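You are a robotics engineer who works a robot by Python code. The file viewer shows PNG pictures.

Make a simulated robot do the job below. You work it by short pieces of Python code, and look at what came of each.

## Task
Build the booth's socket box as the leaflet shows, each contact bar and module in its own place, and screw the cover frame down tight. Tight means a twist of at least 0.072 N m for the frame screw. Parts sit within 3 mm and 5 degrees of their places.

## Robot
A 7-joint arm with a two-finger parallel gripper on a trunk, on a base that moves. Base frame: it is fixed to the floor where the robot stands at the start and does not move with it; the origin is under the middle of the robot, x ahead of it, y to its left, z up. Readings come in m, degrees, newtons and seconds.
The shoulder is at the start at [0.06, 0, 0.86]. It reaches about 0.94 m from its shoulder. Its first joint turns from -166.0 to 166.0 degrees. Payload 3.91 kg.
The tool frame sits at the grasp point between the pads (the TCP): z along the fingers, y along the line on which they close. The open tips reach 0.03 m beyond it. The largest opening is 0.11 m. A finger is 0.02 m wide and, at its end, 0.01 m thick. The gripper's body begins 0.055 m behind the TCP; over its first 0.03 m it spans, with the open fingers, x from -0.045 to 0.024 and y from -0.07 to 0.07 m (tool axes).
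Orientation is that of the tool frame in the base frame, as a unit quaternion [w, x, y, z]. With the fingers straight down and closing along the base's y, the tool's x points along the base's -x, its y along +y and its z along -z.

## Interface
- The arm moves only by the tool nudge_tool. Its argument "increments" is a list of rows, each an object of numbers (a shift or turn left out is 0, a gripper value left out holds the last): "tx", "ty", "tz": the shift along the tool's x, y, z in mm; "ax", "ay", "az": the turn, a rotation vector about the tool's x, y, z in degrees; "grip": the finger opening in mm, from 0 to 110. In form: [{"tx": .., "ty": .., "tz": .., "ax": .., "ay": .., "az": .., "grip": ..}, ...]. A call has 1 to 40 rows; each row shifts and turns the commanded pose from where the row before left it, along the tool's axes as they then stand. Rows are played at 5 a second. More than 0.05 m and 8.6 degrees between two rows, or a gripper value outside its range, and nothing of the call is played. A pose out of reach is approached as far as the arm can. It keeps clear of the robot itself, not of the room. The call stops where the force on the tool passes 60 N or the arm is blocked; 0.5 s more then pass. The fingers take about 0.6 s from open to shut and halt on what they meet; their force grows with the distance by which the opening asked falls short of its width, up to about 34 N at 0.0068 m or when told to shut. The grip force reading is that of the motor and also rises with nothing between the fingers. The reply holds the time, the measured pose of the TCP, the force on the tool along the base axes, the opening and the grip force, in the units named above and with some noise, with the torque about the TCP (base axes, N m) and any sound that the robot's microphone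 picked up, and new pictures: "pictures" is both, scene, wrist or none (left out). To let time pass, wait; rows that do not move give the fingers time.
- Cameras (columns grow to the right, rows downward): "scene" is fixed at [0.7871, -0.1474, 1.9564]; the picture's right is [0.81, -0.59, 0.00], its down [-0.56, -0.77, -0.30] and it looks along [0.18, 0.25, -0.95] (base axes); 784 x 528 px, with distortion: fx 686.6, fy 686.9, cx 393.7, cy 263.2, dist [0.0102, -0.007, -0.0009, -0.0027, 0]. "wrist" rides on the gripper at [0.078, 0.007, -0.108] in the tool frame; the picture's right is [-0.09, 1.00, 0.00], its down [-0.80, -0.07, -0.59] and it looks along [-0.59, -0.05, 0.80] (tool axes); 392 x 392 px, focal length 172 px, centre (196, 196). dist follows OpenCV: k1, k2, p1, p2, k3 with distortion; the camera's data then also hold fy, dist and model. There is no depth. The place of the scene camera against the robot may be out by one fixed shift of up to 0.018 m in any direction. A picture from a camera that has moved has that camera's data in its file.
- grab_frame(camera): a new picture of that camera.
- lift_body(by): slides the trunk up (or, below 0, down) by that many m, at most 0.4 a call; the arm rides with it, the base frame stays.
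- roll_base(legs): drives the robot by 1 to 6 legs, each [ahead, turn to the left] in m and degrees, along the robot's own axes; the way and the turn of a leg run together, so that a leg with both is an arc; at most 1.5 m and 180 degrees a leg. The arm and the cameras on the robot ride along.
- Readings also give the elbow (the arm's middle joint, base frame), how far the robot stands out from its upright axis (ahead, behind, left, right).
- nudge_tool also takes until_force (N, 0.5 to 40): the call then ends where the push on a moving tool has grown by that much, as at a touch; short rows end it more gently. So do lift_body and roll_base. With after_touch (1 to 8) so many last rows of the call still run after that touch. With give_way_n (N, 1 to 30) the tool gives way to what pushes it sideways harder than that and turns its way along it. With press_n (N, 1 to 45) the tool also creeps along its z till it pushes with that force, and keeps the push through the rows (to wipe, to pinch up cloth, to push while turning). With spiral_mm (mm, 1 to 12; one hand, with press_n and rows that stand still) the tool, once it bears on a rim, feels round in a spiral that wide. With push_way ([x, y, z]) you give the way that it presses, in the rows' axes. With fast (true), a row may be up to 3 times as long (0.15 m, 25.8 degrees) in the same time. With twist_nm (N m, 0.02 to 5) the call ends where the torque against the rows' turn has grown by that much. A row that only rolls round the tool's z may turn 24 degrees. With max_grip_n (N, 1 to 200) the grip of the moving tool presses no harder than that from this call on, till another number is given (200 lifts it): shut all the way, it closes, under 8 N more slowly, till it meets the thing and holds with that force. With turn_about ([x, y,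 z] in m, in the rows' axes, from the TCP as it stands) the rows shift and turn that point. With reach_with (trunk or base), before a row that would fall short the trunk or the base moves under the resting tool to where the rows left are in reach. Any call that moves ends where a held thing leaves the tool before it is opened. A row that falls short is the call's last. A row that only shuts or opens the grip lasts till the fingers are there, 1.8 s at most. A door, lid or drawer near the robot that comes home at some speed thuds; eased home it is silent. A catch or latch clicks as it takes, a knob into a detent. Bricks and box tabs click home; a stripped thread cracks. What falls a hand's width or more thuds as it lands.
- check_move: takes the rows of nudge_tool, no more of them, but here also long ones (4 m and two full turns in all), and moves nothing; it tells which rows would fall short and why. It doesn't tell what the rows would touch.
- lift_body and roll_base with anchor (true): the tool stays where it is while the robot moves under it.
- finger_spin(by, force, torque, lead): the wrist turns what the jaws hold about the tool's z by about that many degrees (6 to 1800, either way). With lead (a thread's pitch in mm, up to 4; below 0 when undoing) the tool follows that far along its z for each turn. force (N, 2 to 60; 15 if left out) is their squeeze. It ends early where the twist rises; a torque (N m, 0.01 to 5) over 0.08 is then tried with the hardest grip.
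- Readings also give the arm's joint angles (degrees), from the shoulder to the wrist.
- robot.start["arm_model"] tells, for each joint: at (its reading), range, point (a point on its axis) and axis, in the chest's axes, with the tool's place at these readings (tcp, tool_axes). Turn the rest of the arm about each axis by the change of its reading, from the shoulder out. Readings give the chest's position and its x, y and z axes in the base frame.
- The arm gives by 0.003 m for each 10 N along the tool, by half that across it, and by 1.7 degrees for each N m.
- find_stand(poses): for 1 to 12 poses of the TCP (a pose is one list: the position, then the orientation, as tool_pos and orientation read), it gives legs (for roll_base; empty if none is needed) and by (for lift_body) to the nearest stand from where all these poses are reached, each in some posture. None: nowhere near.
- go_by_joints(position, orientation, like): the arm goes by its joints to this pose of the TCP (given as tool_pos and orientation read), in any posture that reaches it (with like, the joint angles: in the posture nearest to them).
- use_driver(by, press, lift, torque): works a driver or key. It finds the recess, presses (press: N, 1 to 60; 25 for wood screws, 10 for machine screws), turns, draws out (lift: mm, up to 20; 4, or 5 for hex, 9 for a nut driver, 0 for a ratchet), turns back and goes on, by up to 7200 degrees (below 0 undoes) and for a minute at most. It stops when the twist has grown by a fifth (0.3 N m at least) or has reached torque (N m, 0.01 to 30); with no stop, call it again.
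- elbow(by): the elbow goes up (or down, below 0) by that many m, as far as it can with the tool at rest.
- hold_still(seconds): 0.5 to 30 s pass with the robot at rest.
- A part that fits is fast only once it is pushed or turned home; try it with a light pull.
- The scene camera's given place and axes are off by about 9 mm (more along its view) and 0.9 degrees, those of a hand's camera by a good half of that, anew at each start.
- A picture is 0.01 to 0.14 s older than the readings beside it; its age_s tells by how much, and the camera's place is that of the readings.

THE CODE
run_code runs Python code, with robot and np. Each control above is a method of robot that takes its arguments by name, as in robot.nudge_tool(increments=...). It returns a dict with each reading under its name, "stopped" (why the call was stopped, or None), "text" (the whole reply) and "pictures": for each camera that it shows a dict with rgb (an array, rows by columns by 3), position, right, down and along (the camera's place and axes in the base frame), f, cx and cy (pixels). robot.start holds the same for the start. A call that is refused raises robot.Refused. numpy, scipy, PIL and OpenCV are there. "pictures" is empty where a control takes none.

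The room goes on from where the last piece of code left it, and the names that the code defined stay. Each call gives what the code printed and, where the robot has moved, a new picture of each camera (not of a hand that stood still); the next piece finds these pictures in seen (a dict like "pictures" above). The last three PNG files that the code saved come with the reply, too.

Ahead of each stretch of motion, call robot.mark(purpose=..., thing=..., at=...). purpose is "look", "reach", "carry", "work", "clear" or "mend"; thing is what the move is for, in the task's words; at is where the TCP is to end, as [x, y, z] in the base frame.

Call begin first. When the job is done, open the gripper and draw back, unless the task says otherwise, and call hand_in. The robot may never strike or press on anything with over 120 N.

Request:
begin()

```text
The code runs in /workdir/runs/start0.
t: 0.0
tool_pos: [0.4034, -0.0779, 1.1634]
orientation: [0.0, 0.0, 1.0, 0.0]
ft_force: [0.3, 0.2, 0.1]
wrist_torque: [-0.02, -0.03, -0.01]
gripper_width: 0.1101
grip_force: 0.1
joint angles: [11.1, -2.0, -1.6, 77.0, -0.1, 105.0, -12.7]
elbow: [0.0836, -0.0081, 1.2391]
trunk travel left (down, up): [-0.305, 0.305]
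robot x, y, heading: [-0.0031, -0.001, -0.2]
stands out: [0.451, 0.257, 0.258, 0.258]
chest position: [0.0008, -0.0004, 0.8596]
chest axes: [[1.0, 0.0, 0.0], [0.0, 1.0, -0.0001], [0.0, 0.0001, 1.0]]
at 0 s; pictures: scene, wrist
```

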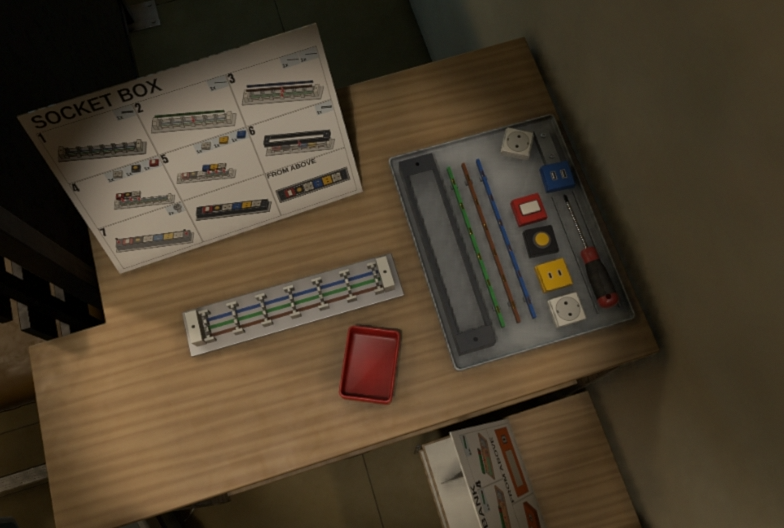

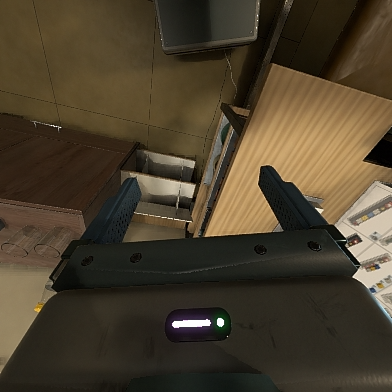

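```python
import numpy as np, cv2
from PIL import Image
s=robot.start
for k,v in s.items():
    if k not in('pictures','text'): print(k,v)
for c,p in s['pictures'].items():
    print(c,{k:v for k,v in p.items() if k!='rgb'})
sc=s['pictures']['scene']['rgb']
def crop(im,x0,y0,x1,y1,k,name,gain=1.0):
    c=im[y0:y1,x0:x1]
    c=cv2.resize(c,None,fx=k,fy=k,interpolation=cv2.INTER_CUBIC)
    c=np.clip(c.astype(float)*gain,0,255).astype(np.uint8)
    Image.fromarray(c).save(name)
fr=[robot.grab_frame(camera='scene') for i in range(12)]
print(fr[0].keys())
```

```text
stopped None
t 0.0
tool_pos [0.4034, -0.0779, 1.1634]
orientation [0.0, 0.0, 1.0, 0.0]
ft_force [0.3, 0.2, 0.1]
wrist_torque [-0.02, -0.03, -0.01]
gripper_width 0.1101
grip_force 0.1
joint angles [11.1, -2.0, -1.6, 77.0, -0.1, 105.0, -12.7]
elbow [0.0836, -0.0081, 1.2391]
trunk travel left (down, up) [-0.305, 0.305]
robot x, y, heading [-0.0031, -0.001, -0.2]
stands out [0.451, 0.257, 0.258, 0.258]
chest position [0.0008, -0.0004, 0.8596]
chest axes [[1.0, 0.0, 0.0], [0.0, 1.0, -0.0001], [0.0, 0.0001, 1.0]]
arm_model {'at': [11.08, -1.98, -1.64, 77.03, -0.06, 104.97, -12.73], 'range': [[-164.0, 164.0], [-84.0, 118.0], [-147.0, 147.0], [2.0, 147.0], [-164.0, 164.0], [-115.0, 115.0], [-172.0, 172.0]], 'point': [[0.06, 0.0, -0.1599], [0.06, 0.0, 0.0001], [0.0561, 0.0007, 0.114], [0.0839, -0.0059, 0.3811], [0.1799, -0.0276, 0.4466], [0.4042, -0.0783, 0.508], [0.4042, -0.0783, 0.438]], 'axis': [[0.0, 0.0001, -1.0], [0.1921, 0.9814, 0.0001], [-0.034, 0.0066, 0.9994], [0.2201, 0.9755, 0.001], [0.9424, -0.2129, 0.2581], [0.2204, 0.9754, 0.0], [-0.0001, 0.0001, -1.0]], 'slides': [False, False, False, False, False, False, False], 'tcp': [0.4042, -0.0783, 0.303], 'tool_axes': [[-1.0, 0.0001, 0.0001], [0.0001, 1.0, 0.0001],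 [-0.0001, 0.0001, -1.0]]}
scene {'position': array([ 0.7871, -0.1474,  1.9564]), 'right': array([ 0.8109, -0.5852,  0.    ]), 'down': array([-0.5574, -0.7724, -0.3046]), 'along': array([ 0.1783,  0.247 , -0.9525]), 'f': 686.6, 'cx': 393.7, 'cy': 263.2, 'fy': 686.9, 'dist': array([ 0.0102, -0.007 , -0.0009, -0.0027,  0.    ]), 'model': 'radial', 'age_s': 0.035}
wrist {'position': array([ 0.3262, -0.0714,  1.2719]), 'right': array([8.820e-02, 9.961e-01, 5.000e-04]), 'down': array([ 0.7999, -0.0712,  0.5958]), 'along': array([ 0.5936, -0.0521, -0.8031]), 'f': 171.6, 'cx': 196.0, 'cy': 196.0, 'age_s': 0.022}
dict_keys(['stopped', 'text', 'taken', 'pictures'])
at 0 s; pictures: none, as the robot has not moved
```

```python
ims=np.array([f['pictures']['scene']['rgb'] for f in fr]).astype(float)
print(ims.std(0).mean(), fr[0]['text'])
avg=ims.mean(0)
SC=s['pictures']['scene']
crop(avg,10,10,380,290,4,'a.png',1.6)
crop(avg,170,240,420,420,6,'b.png',1.5)
crop(avg,380,100,650,380,5,'c.png',1.8)
```

```text
0.7139615924326209 taken
at 0 s; pictures: a.png, b.png, c.png
```

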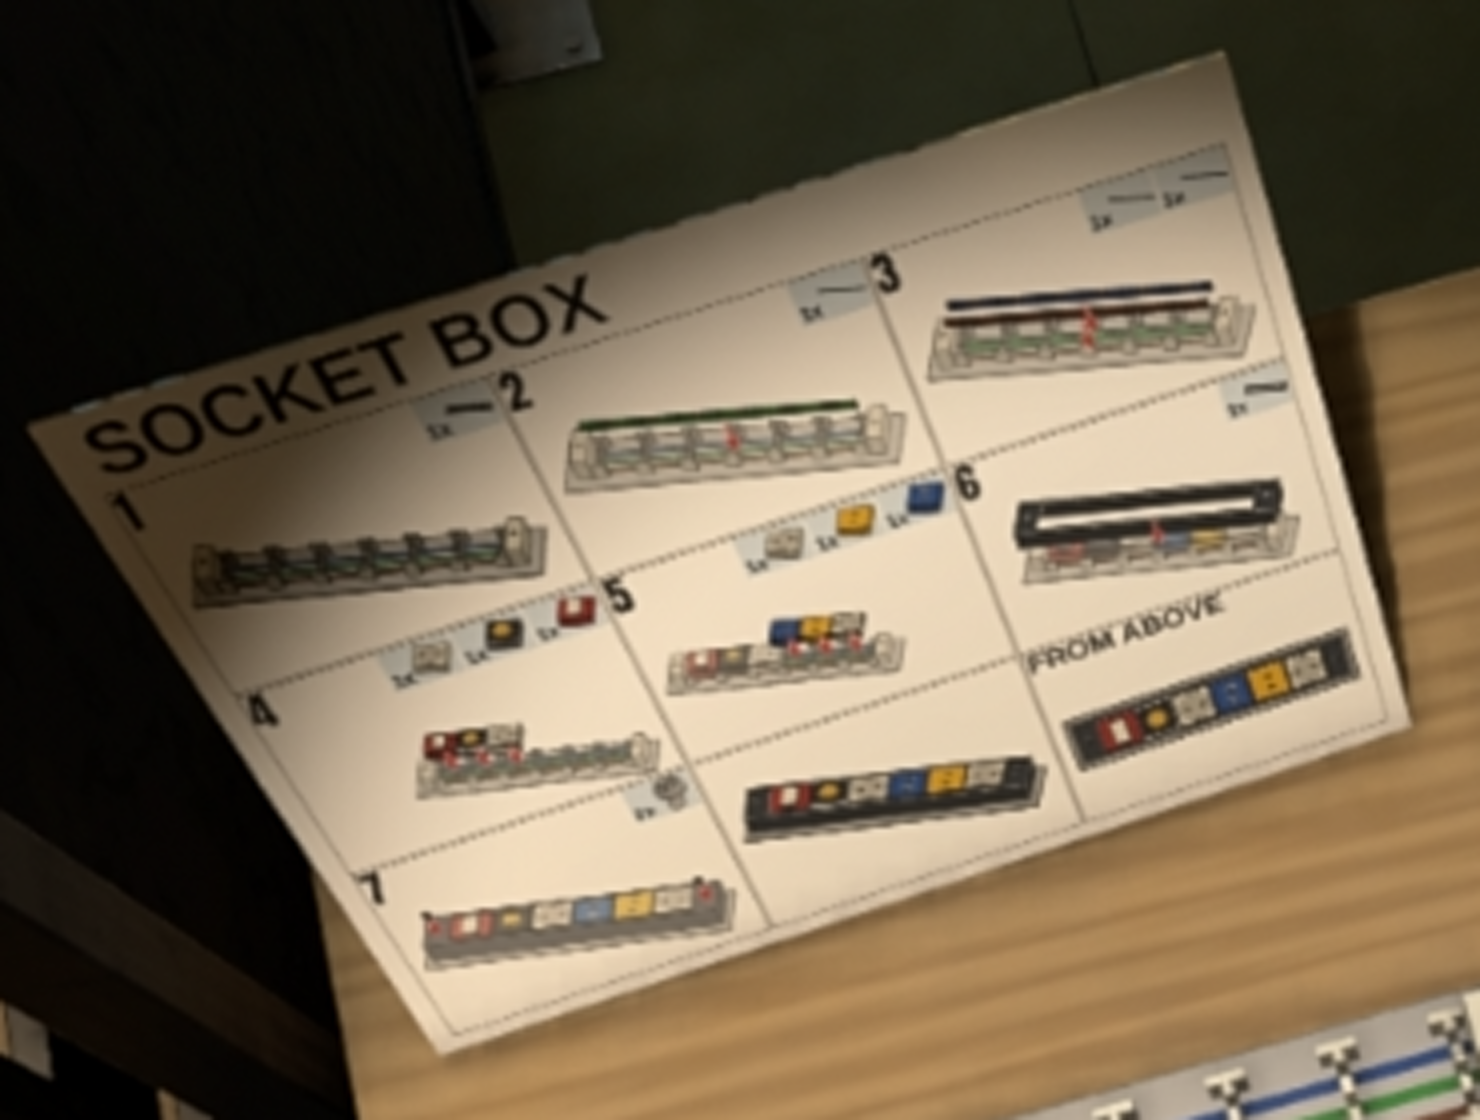

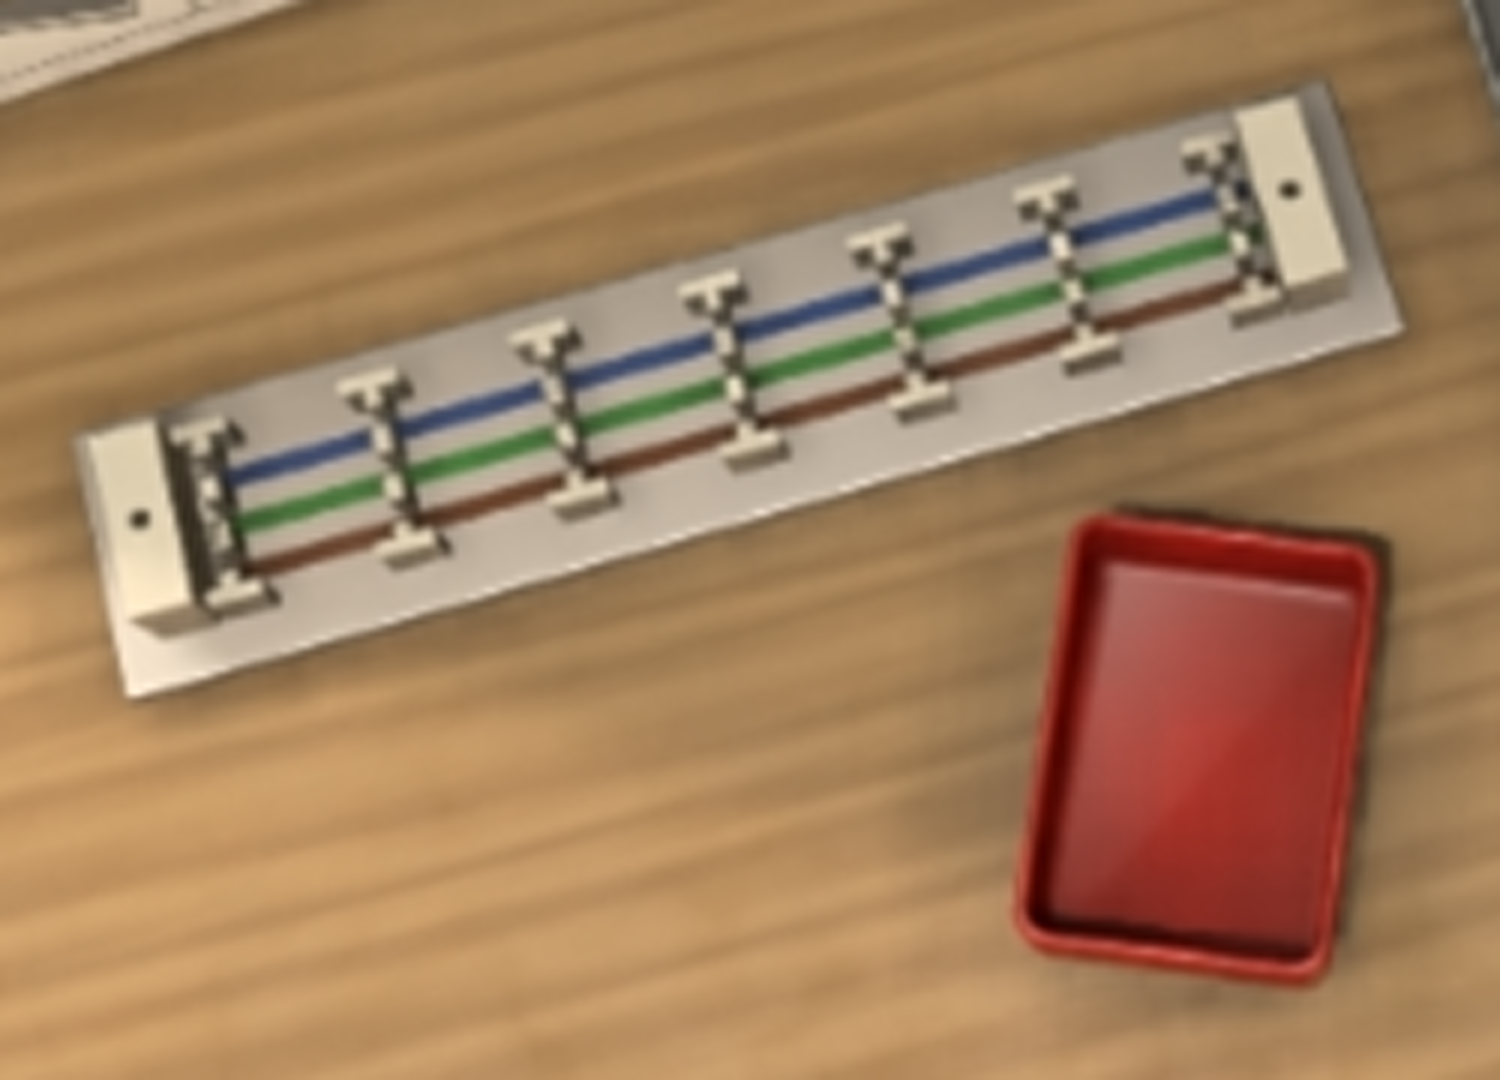

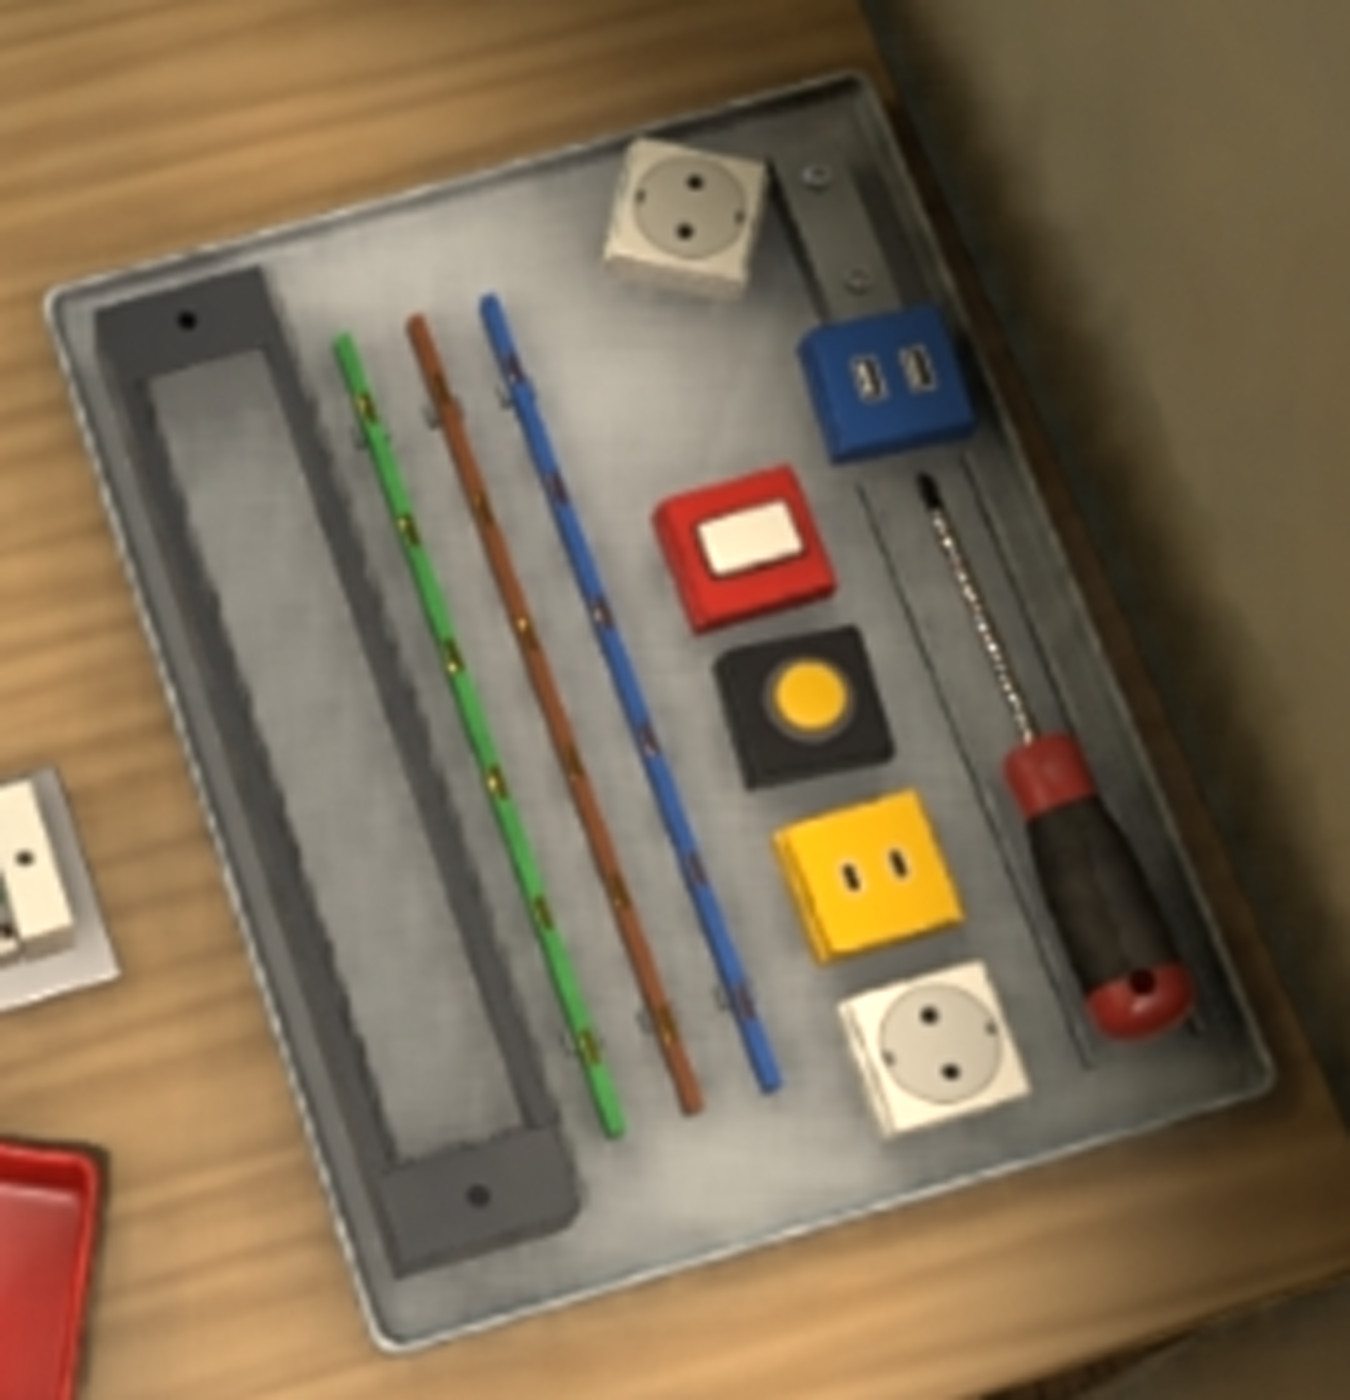

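```python
fr=[robot.grab_frame(camera='scene') for i in range(30)]
avg=np.array([f['pictures']['scene']['rgb'] for f in fr]).astype(float).mean(0)
avg0=avg.copy()
def sharp(im,s=1.0,a=1.2):
    return np.clip(im+(im-cv2.GaussianBlur(im,(0,0),s))*a,0,255)
crop(sharp(avg),185,120,365,235,9,'a.png',1.5)
crop(sharp(avg),95,140,255,260,9,'b.png',1.5)
w=np.array([robot.grab_frame(camera='wrist')['pictures']['wrist']['rgb'] for i in range(8)]).astype(float).mean(0)
crop(w,0,0,392,392,3,'c.png')
```

```text
at 0 s; pictures: a.png, b.png, c.png
```

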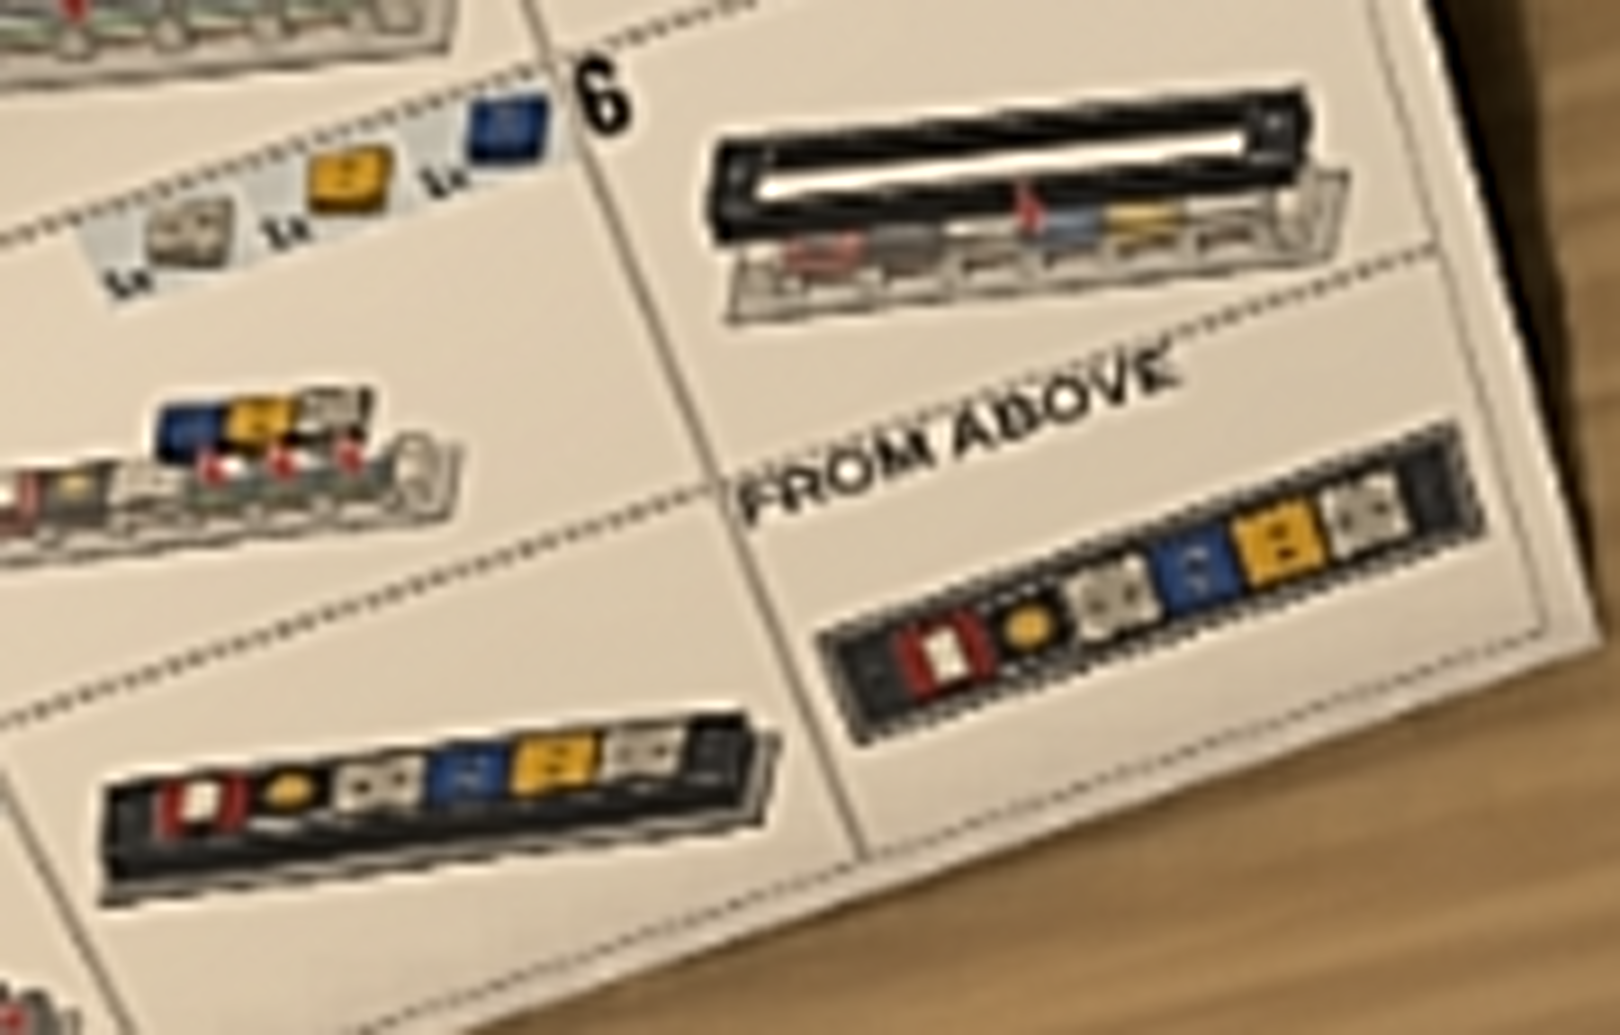

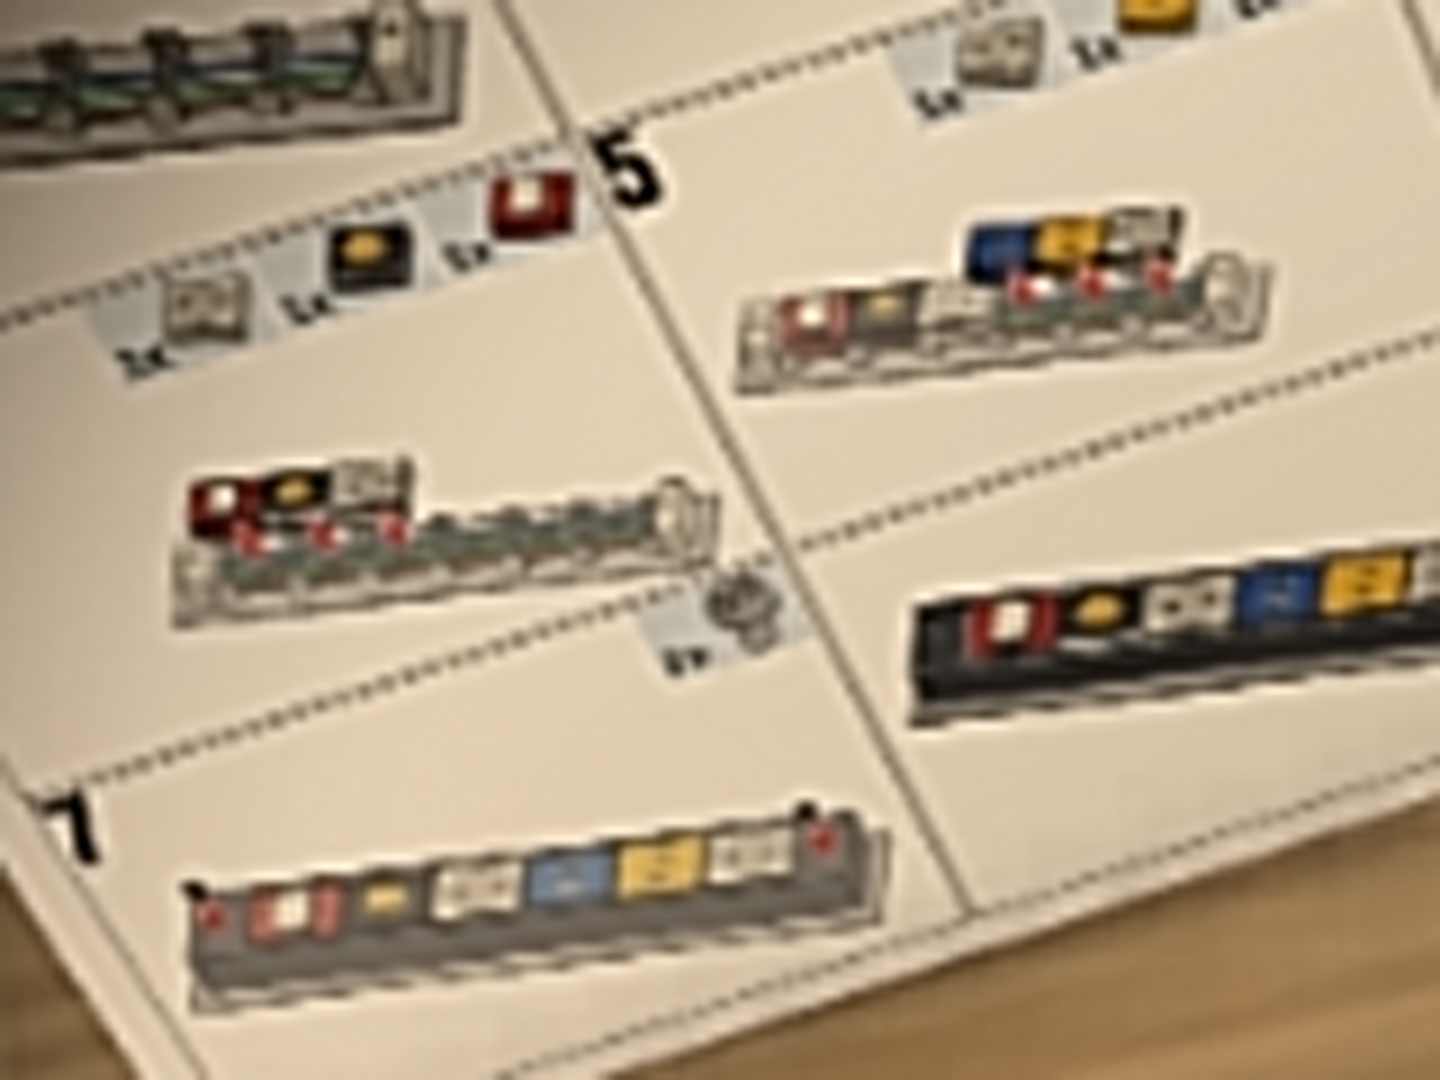

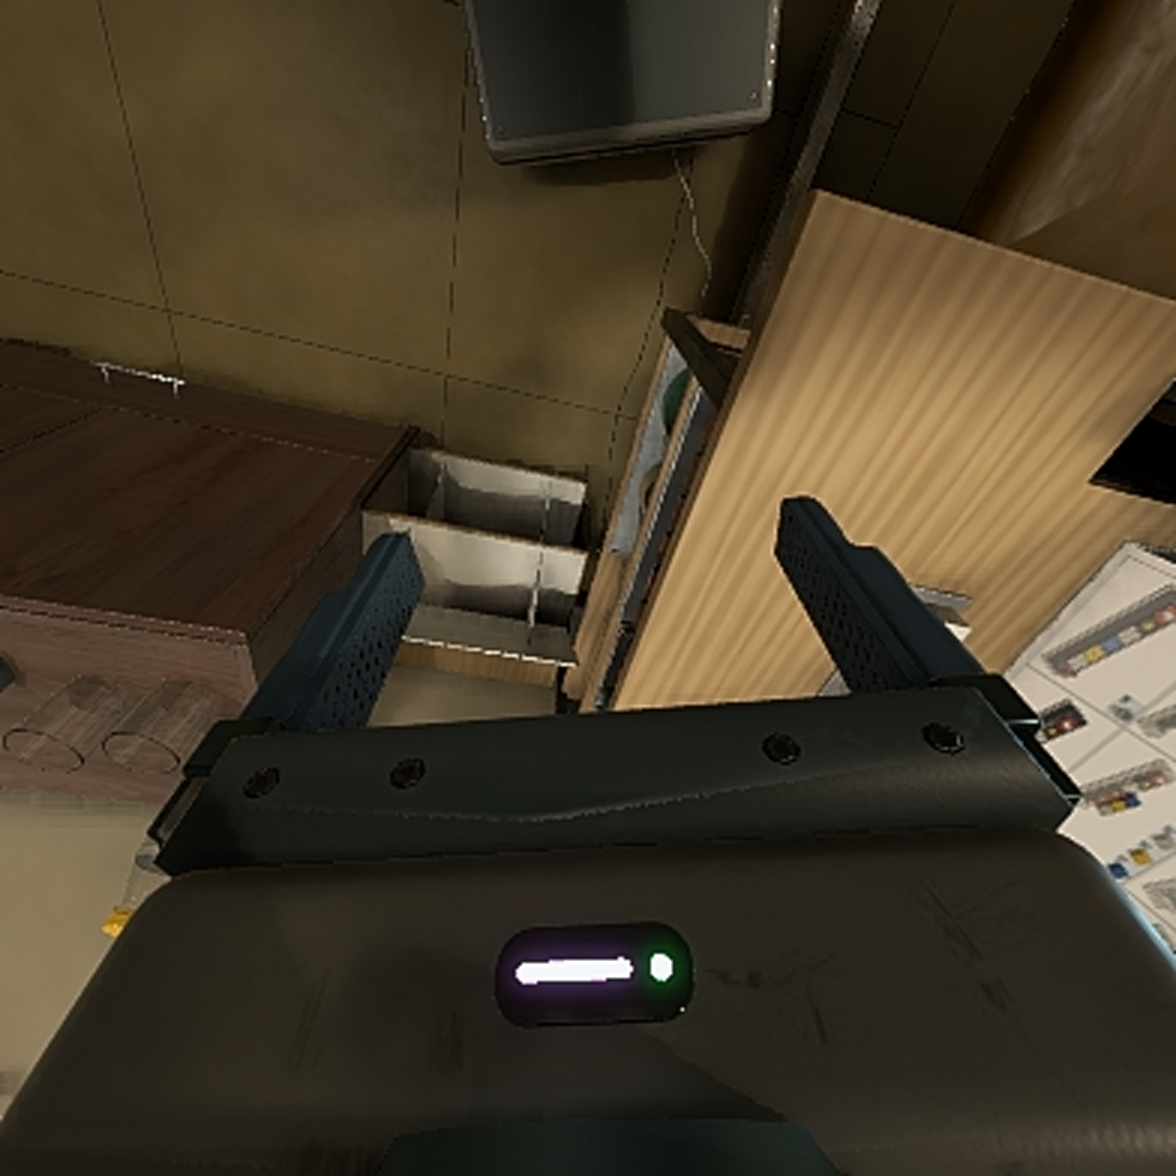

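```python
def ray(cam,u,v):
    fy=cam.get('fy',cam['f'])
    if 'dist' in cam:
        K=np.array([[cam['f'],0,cam['cx']],[0,fy,cam['cy']],[0,0,1]])
        x,y=cv2.undistortPoints(np.array([[[u,v]]],float),K,np.array(cam['dist']))[0,0]
    else:
        x=(u-cam['cx'])/cam['f'];y=(v-cam['cy'])/fy
    d=np.array(cam['along'])+x*np.array(cam['right'])+y*np.array(cam['down'])
    return np.array(cam['position']),d/np.linalg.norm(d)
def onz(cam,u,v,z):
    o,d=ray(cam,u,v); return o+d*(z-o[2])/d[2]
def proj(cam,P):
    P=np.asarray(P,float); q=P-np.array(cam['position'])
    z=q@np.array(cam['along']); x=q@np.array(cam['right'])/z; y=q@np.array(cam['down'])/z
    if 'dist' in cam:
        k1,k2,p1,p2,k3=cam['dist']; r2=x*x+y*y; a=1+k1*r2+k2*r2*r2+k3*r2**3
        x,y=x*a+2*p1*x*y+p2*(r2+2*x*x), y*a+p1*(r2+2*y*y)+2*p2*x*y
    u=cam['cx']+cam['f']*x; v=cam['cy']+cam.get('fy',cam['f'])*y
    u=np.where(z>0,u,-1e4)
    return np.stack([u,v],-1)
def tri(obs):
    A=np.zeros((3,3));b=np.zeros(3);rs=[]
    for cam,u,v in obs:
        o,d=ray(cam,u,v);M=np.eye(3)-np.outer(d,d);A+=M;b+=M@o;rs.append((o,M))
    p=np.linalg.solve(A,b)
    return p,[round(float(np.linalg.norm(M@(p-o))),4) for o,M in rs]
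np.set_printoptions(precision=4,suppress=True,linewidth=160)
W0=s['pictures']['wrist']
print(tri([(SC,120.5,273.2),(W0,1122/3,541/3)]))
print(tri([(SC,105,323),(W0,1090/3,483/3)]))
print(tri([(SC,170+72/6,240+432/6),(W0,969/3,598/3)]))
def ortho(cam,im,x0,x1,y0,y1,z,res):
    xs=np.arange(x0,x1,res);ys=np.arange(y1,y0,-res)
    X,Y=np.meshgrid(xs,ys);P=np.stack([X,Y,np.full_like(X,z)],-1)
    uv=proj(cam,P).astype(np.float32)
    return cv2.remap(im.astype(np.float32),uv[...,0],uv[...,1],cv2.INTER_CUBIC)
```

```text
(array([0.6135, 0.3863, 0.8708]), [0.0037, 0.0037])
(array([0.5518, 0.328 , 0.8709]), [0.0049, 0.0049])
(array([0.6635, 0.2675, 0.8765]), [0.0025, 0.0025])
at 0 s; pictures: none, as the robot has not moved
```

```python
def gridimg(o,x0,x1,y0,y1,res,step=0.1,gain=1.5):
    o=np.clip(o*gain,0,255).astype(np.uint8).copy()
    for x in np.arange(np.ceil(x0/step)*step,x1,step):
        i=int(round((x-x0)/res)); cv2.line(o,(i,0),(i,o.shape[0]),(0,255,255),1); cv2.putText(o,'%.2f'%x,(i+2,12),0,0.4,(255,255,0),1)
    for y in np.arange(np.ceil(y0/step)*step,y1,step):
        j=int(round((y1-y)/res)); cv2.line(o,(0,j),(o.shape[1],j),(0,255,255),1); cv2.putText(o,'%.2f'%y,(2,j-2),0,0.4,(255,255,0),1)
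    return o
o=ortho(SC,avg0,-0.2,1.7,-0.8,0.8,0.87,0.0014)
Image.fromarray(gridimg(o,-0.2,1.7,-0.8,0.8,0.0014)).save('a.png')
o=ortho(W0,w,-0.2,1.7,-0.8,0.8,0.87,0.0014)
Image.fromarray(gridimg(o,-0.2,1.7,-0.8,0.8,0.0014)).save('b.png')
o=ortho(W0,w,-0.2,1.7,-1.0,0.8,0.0,0.0015)
Image.fromarray(gridimg(o,-0.2,1.7,-1.0,0.8,0.0015,gain=2)).save('c.png')
```

```text
at 0 s; pictures: a.png, b.png, c.png
```

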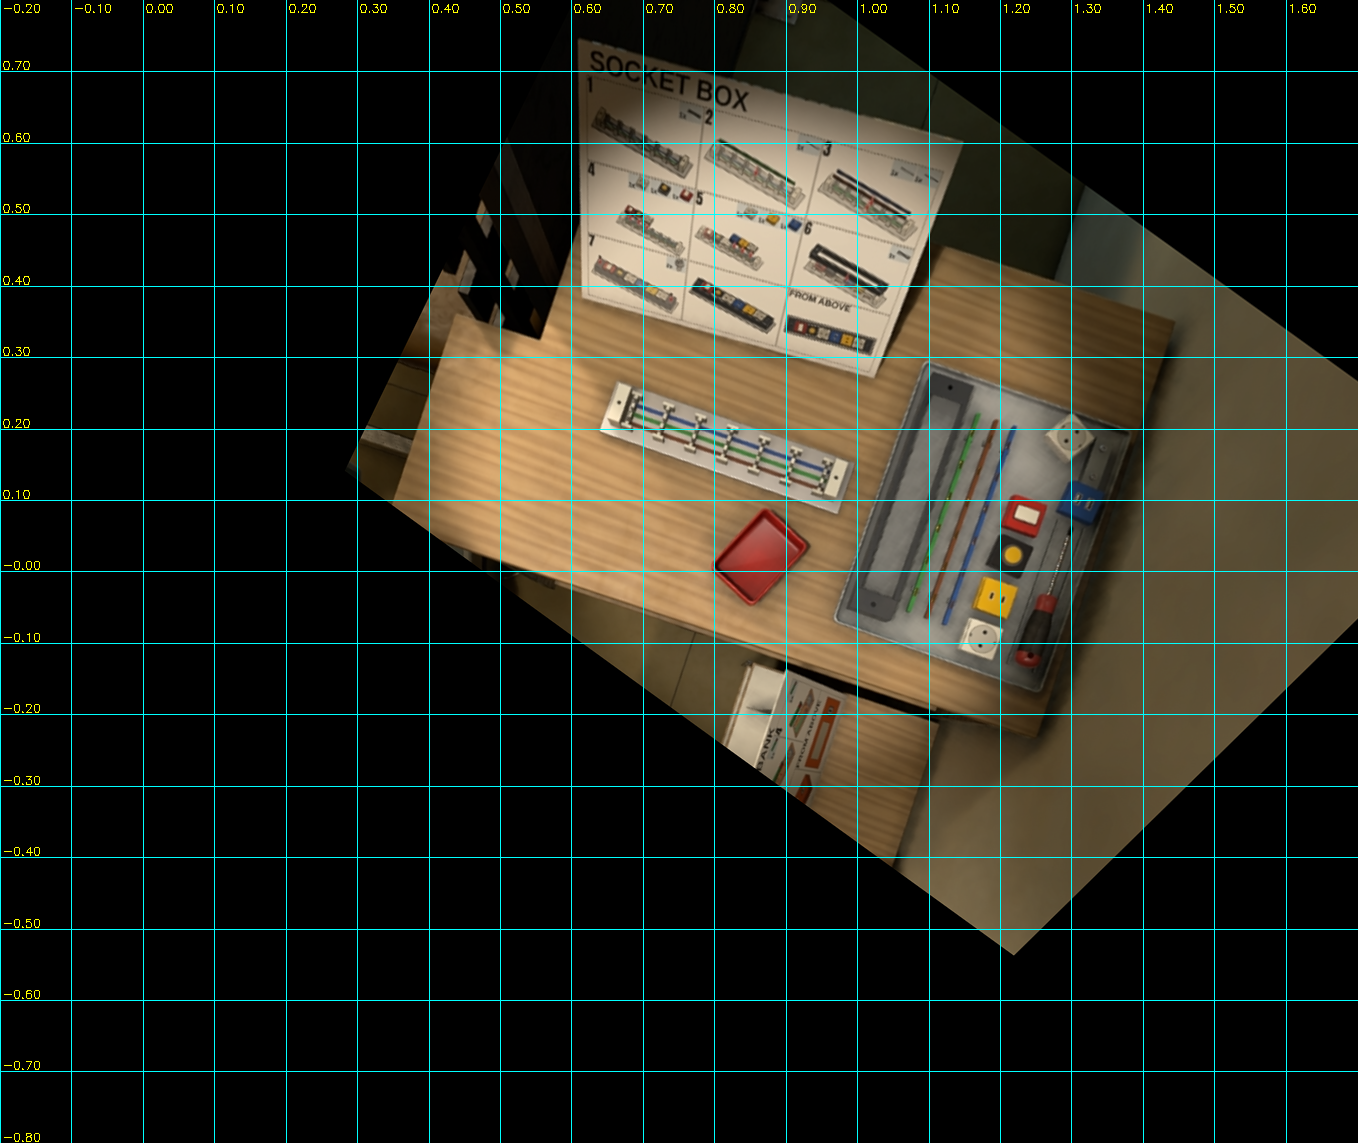

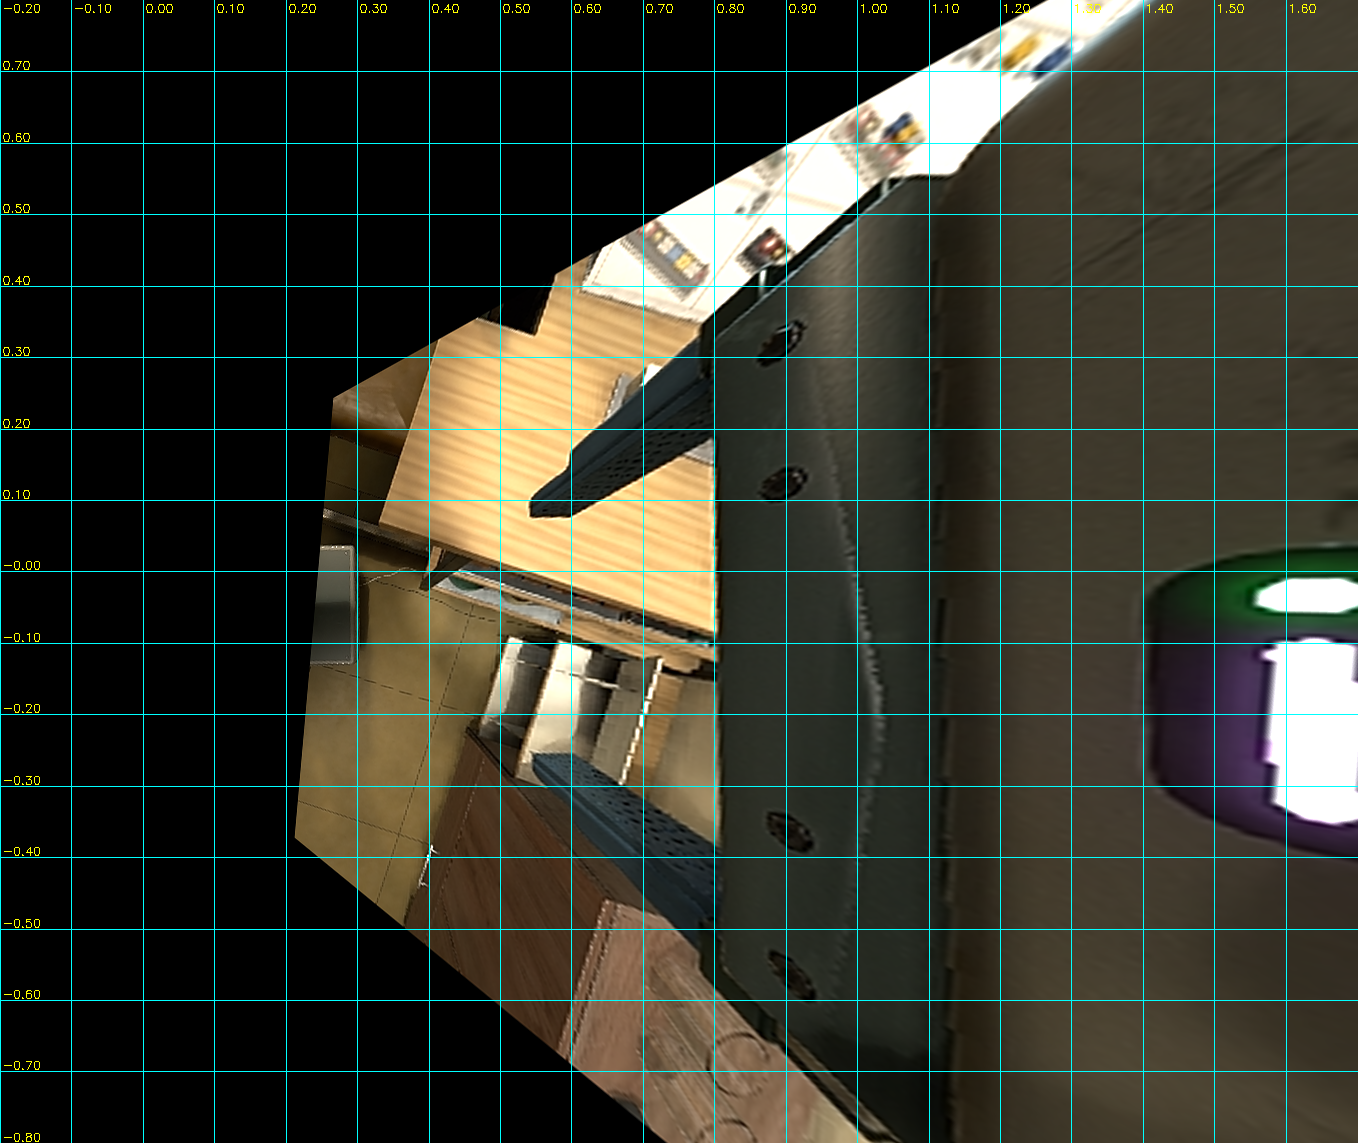

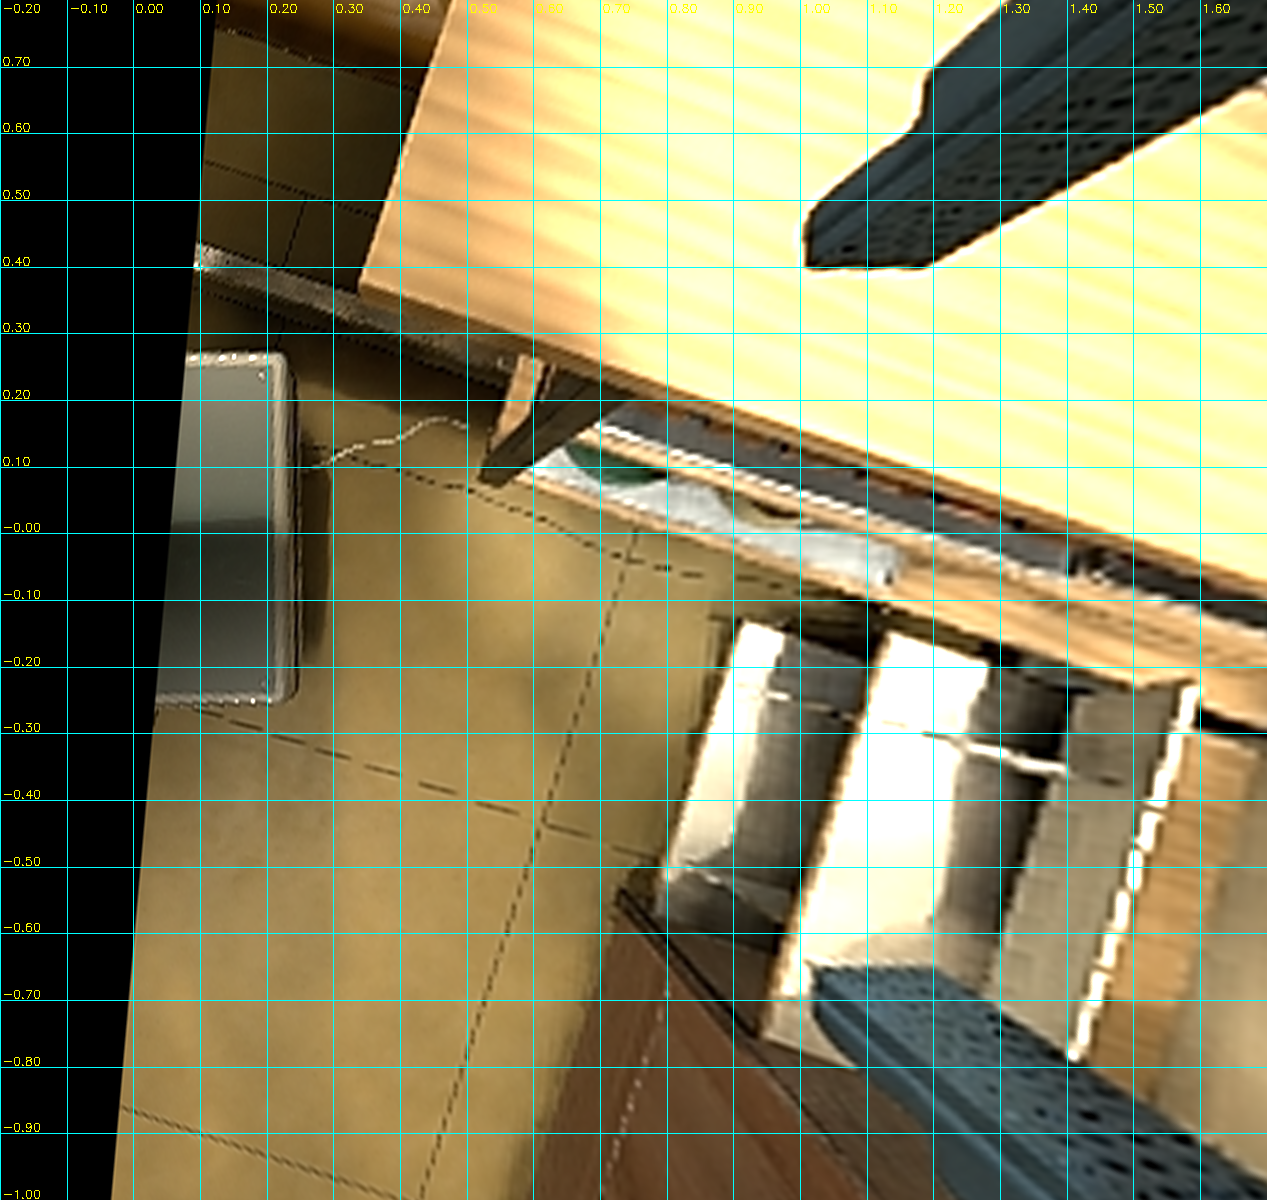

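```python
g=(np.clip(avg0/255*1.6,0,1)**0.5*255)
crop(g,0,0,784,528,2,'a.png')
crop(g,300,370,700,528,4,'b.png')
from scipy.spatial.transform import Rotation as Rot
def quat(R):
    q=Rot.from_matrix(R).as_quat(); return [float(q[3]),float(q[0]),float(q[1]),float(q[2])]
def mat(q): return Rot.from_quat([q[1],q[2],q[3],q[0]]).as_matrix()
def Rz(a): return Rot.from_euler('z',a,degrees=True).as_matrix()
R0=np.diag([-1.,1,-1])
def down(yaw): return Rz(yaw)@R0
pts=dict(screw1=(543.3,135),screw2=(551.4,156),blue=(558,175),white1=(518,141),red=(530,208),black=(542,239),yellow=(555,274),white2=(568,309),handle=(600,280),frame=(446,251),green=(476,247),boxL=(193.3,326.5),boxR=(385,271.5))
P={k:onz(SC,*v,0.90) for k,v in pts.items()}
for k,p in P.items():
    r=robot.find_stand(poses=[list(map(float,p+[0,0,0.02]))+quat(down(-18))])
    print(k,p,r['text'])
r=robot.find_stand(poses=[list(map(float,p+[0,0,0.02]))+quat(down(-18)) for k,p in P.items() if k!='screw2']);print(r)
print(onz(SC,432,60,0),onz(SC,412,0,0))
```

```text
screw1 [1.3287 0.1633 0.9   ] legs: None
by: None
screw2 [1.3144 0.1245 0.9   ] legs: None
by: None
blue [1.3008 0.0908 0.9   ] legs: None
by: None
white1 [1.2862 0.1799 0.9   ] legs: None
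by: None
red [1.2245 0.072  0.9   ] legs: [[0.0, -15.9], [0.546, 0.0], [0.0, 0.9]]
by: 0.3
black [1.2058 0.0182 0.9   ] legs: [[0.0, -15.9], [0.546, 0.0], [0.0, 0.9]]
by: 0.3
yellow [ 1.1847 -0.0402  0.9   ] legs: [[0.0, -15.9], [0.546, 0.0], [0.0, 0.9]]
by: 0.3
white2 [ 1.1642 -0.0968  0.9   ] legs: [[0.0, -15.9], [0.546, 0.0], [0.0, 0.9]]
by: 0.3
handle [ 1.2368 -0.0903  0.9   ] legs: [[0.0, -15.9], [0.546, 0.0], [0.0, 0.9]]
by: 0.3
frame [1.066  0.0937 0.9   ] legs: [[0.0, -9.5], [0.4562, 0.0], [0.0, 9.5]]
by: 0.3
green [1.1097 0.0705 0.9   ] legs: [[0.0, -15.9], [0.546, 0.0], [0.0, 0.9]]
by: 0.3
boxL [0.6697 0.2256 0.9   ] legs: [[0.15, 0.0]]
by: 0.0
boxR [0.9653 0.1234 0.9   ] legs: [[0.0, -11.3], [0.3824, 0.0], [0.0, 11.3]]
by: 0.3
{'stopped': None, 'text': 'legs: None\nby: None', 'legs': None, 'by': None, 'pictures': {}}
[ 1.668   0.8561 -0.    ] [ 1.7542  1.0846 -0.    ]
at 0 s; pictures: scene, wrist, a.png, b.png
```

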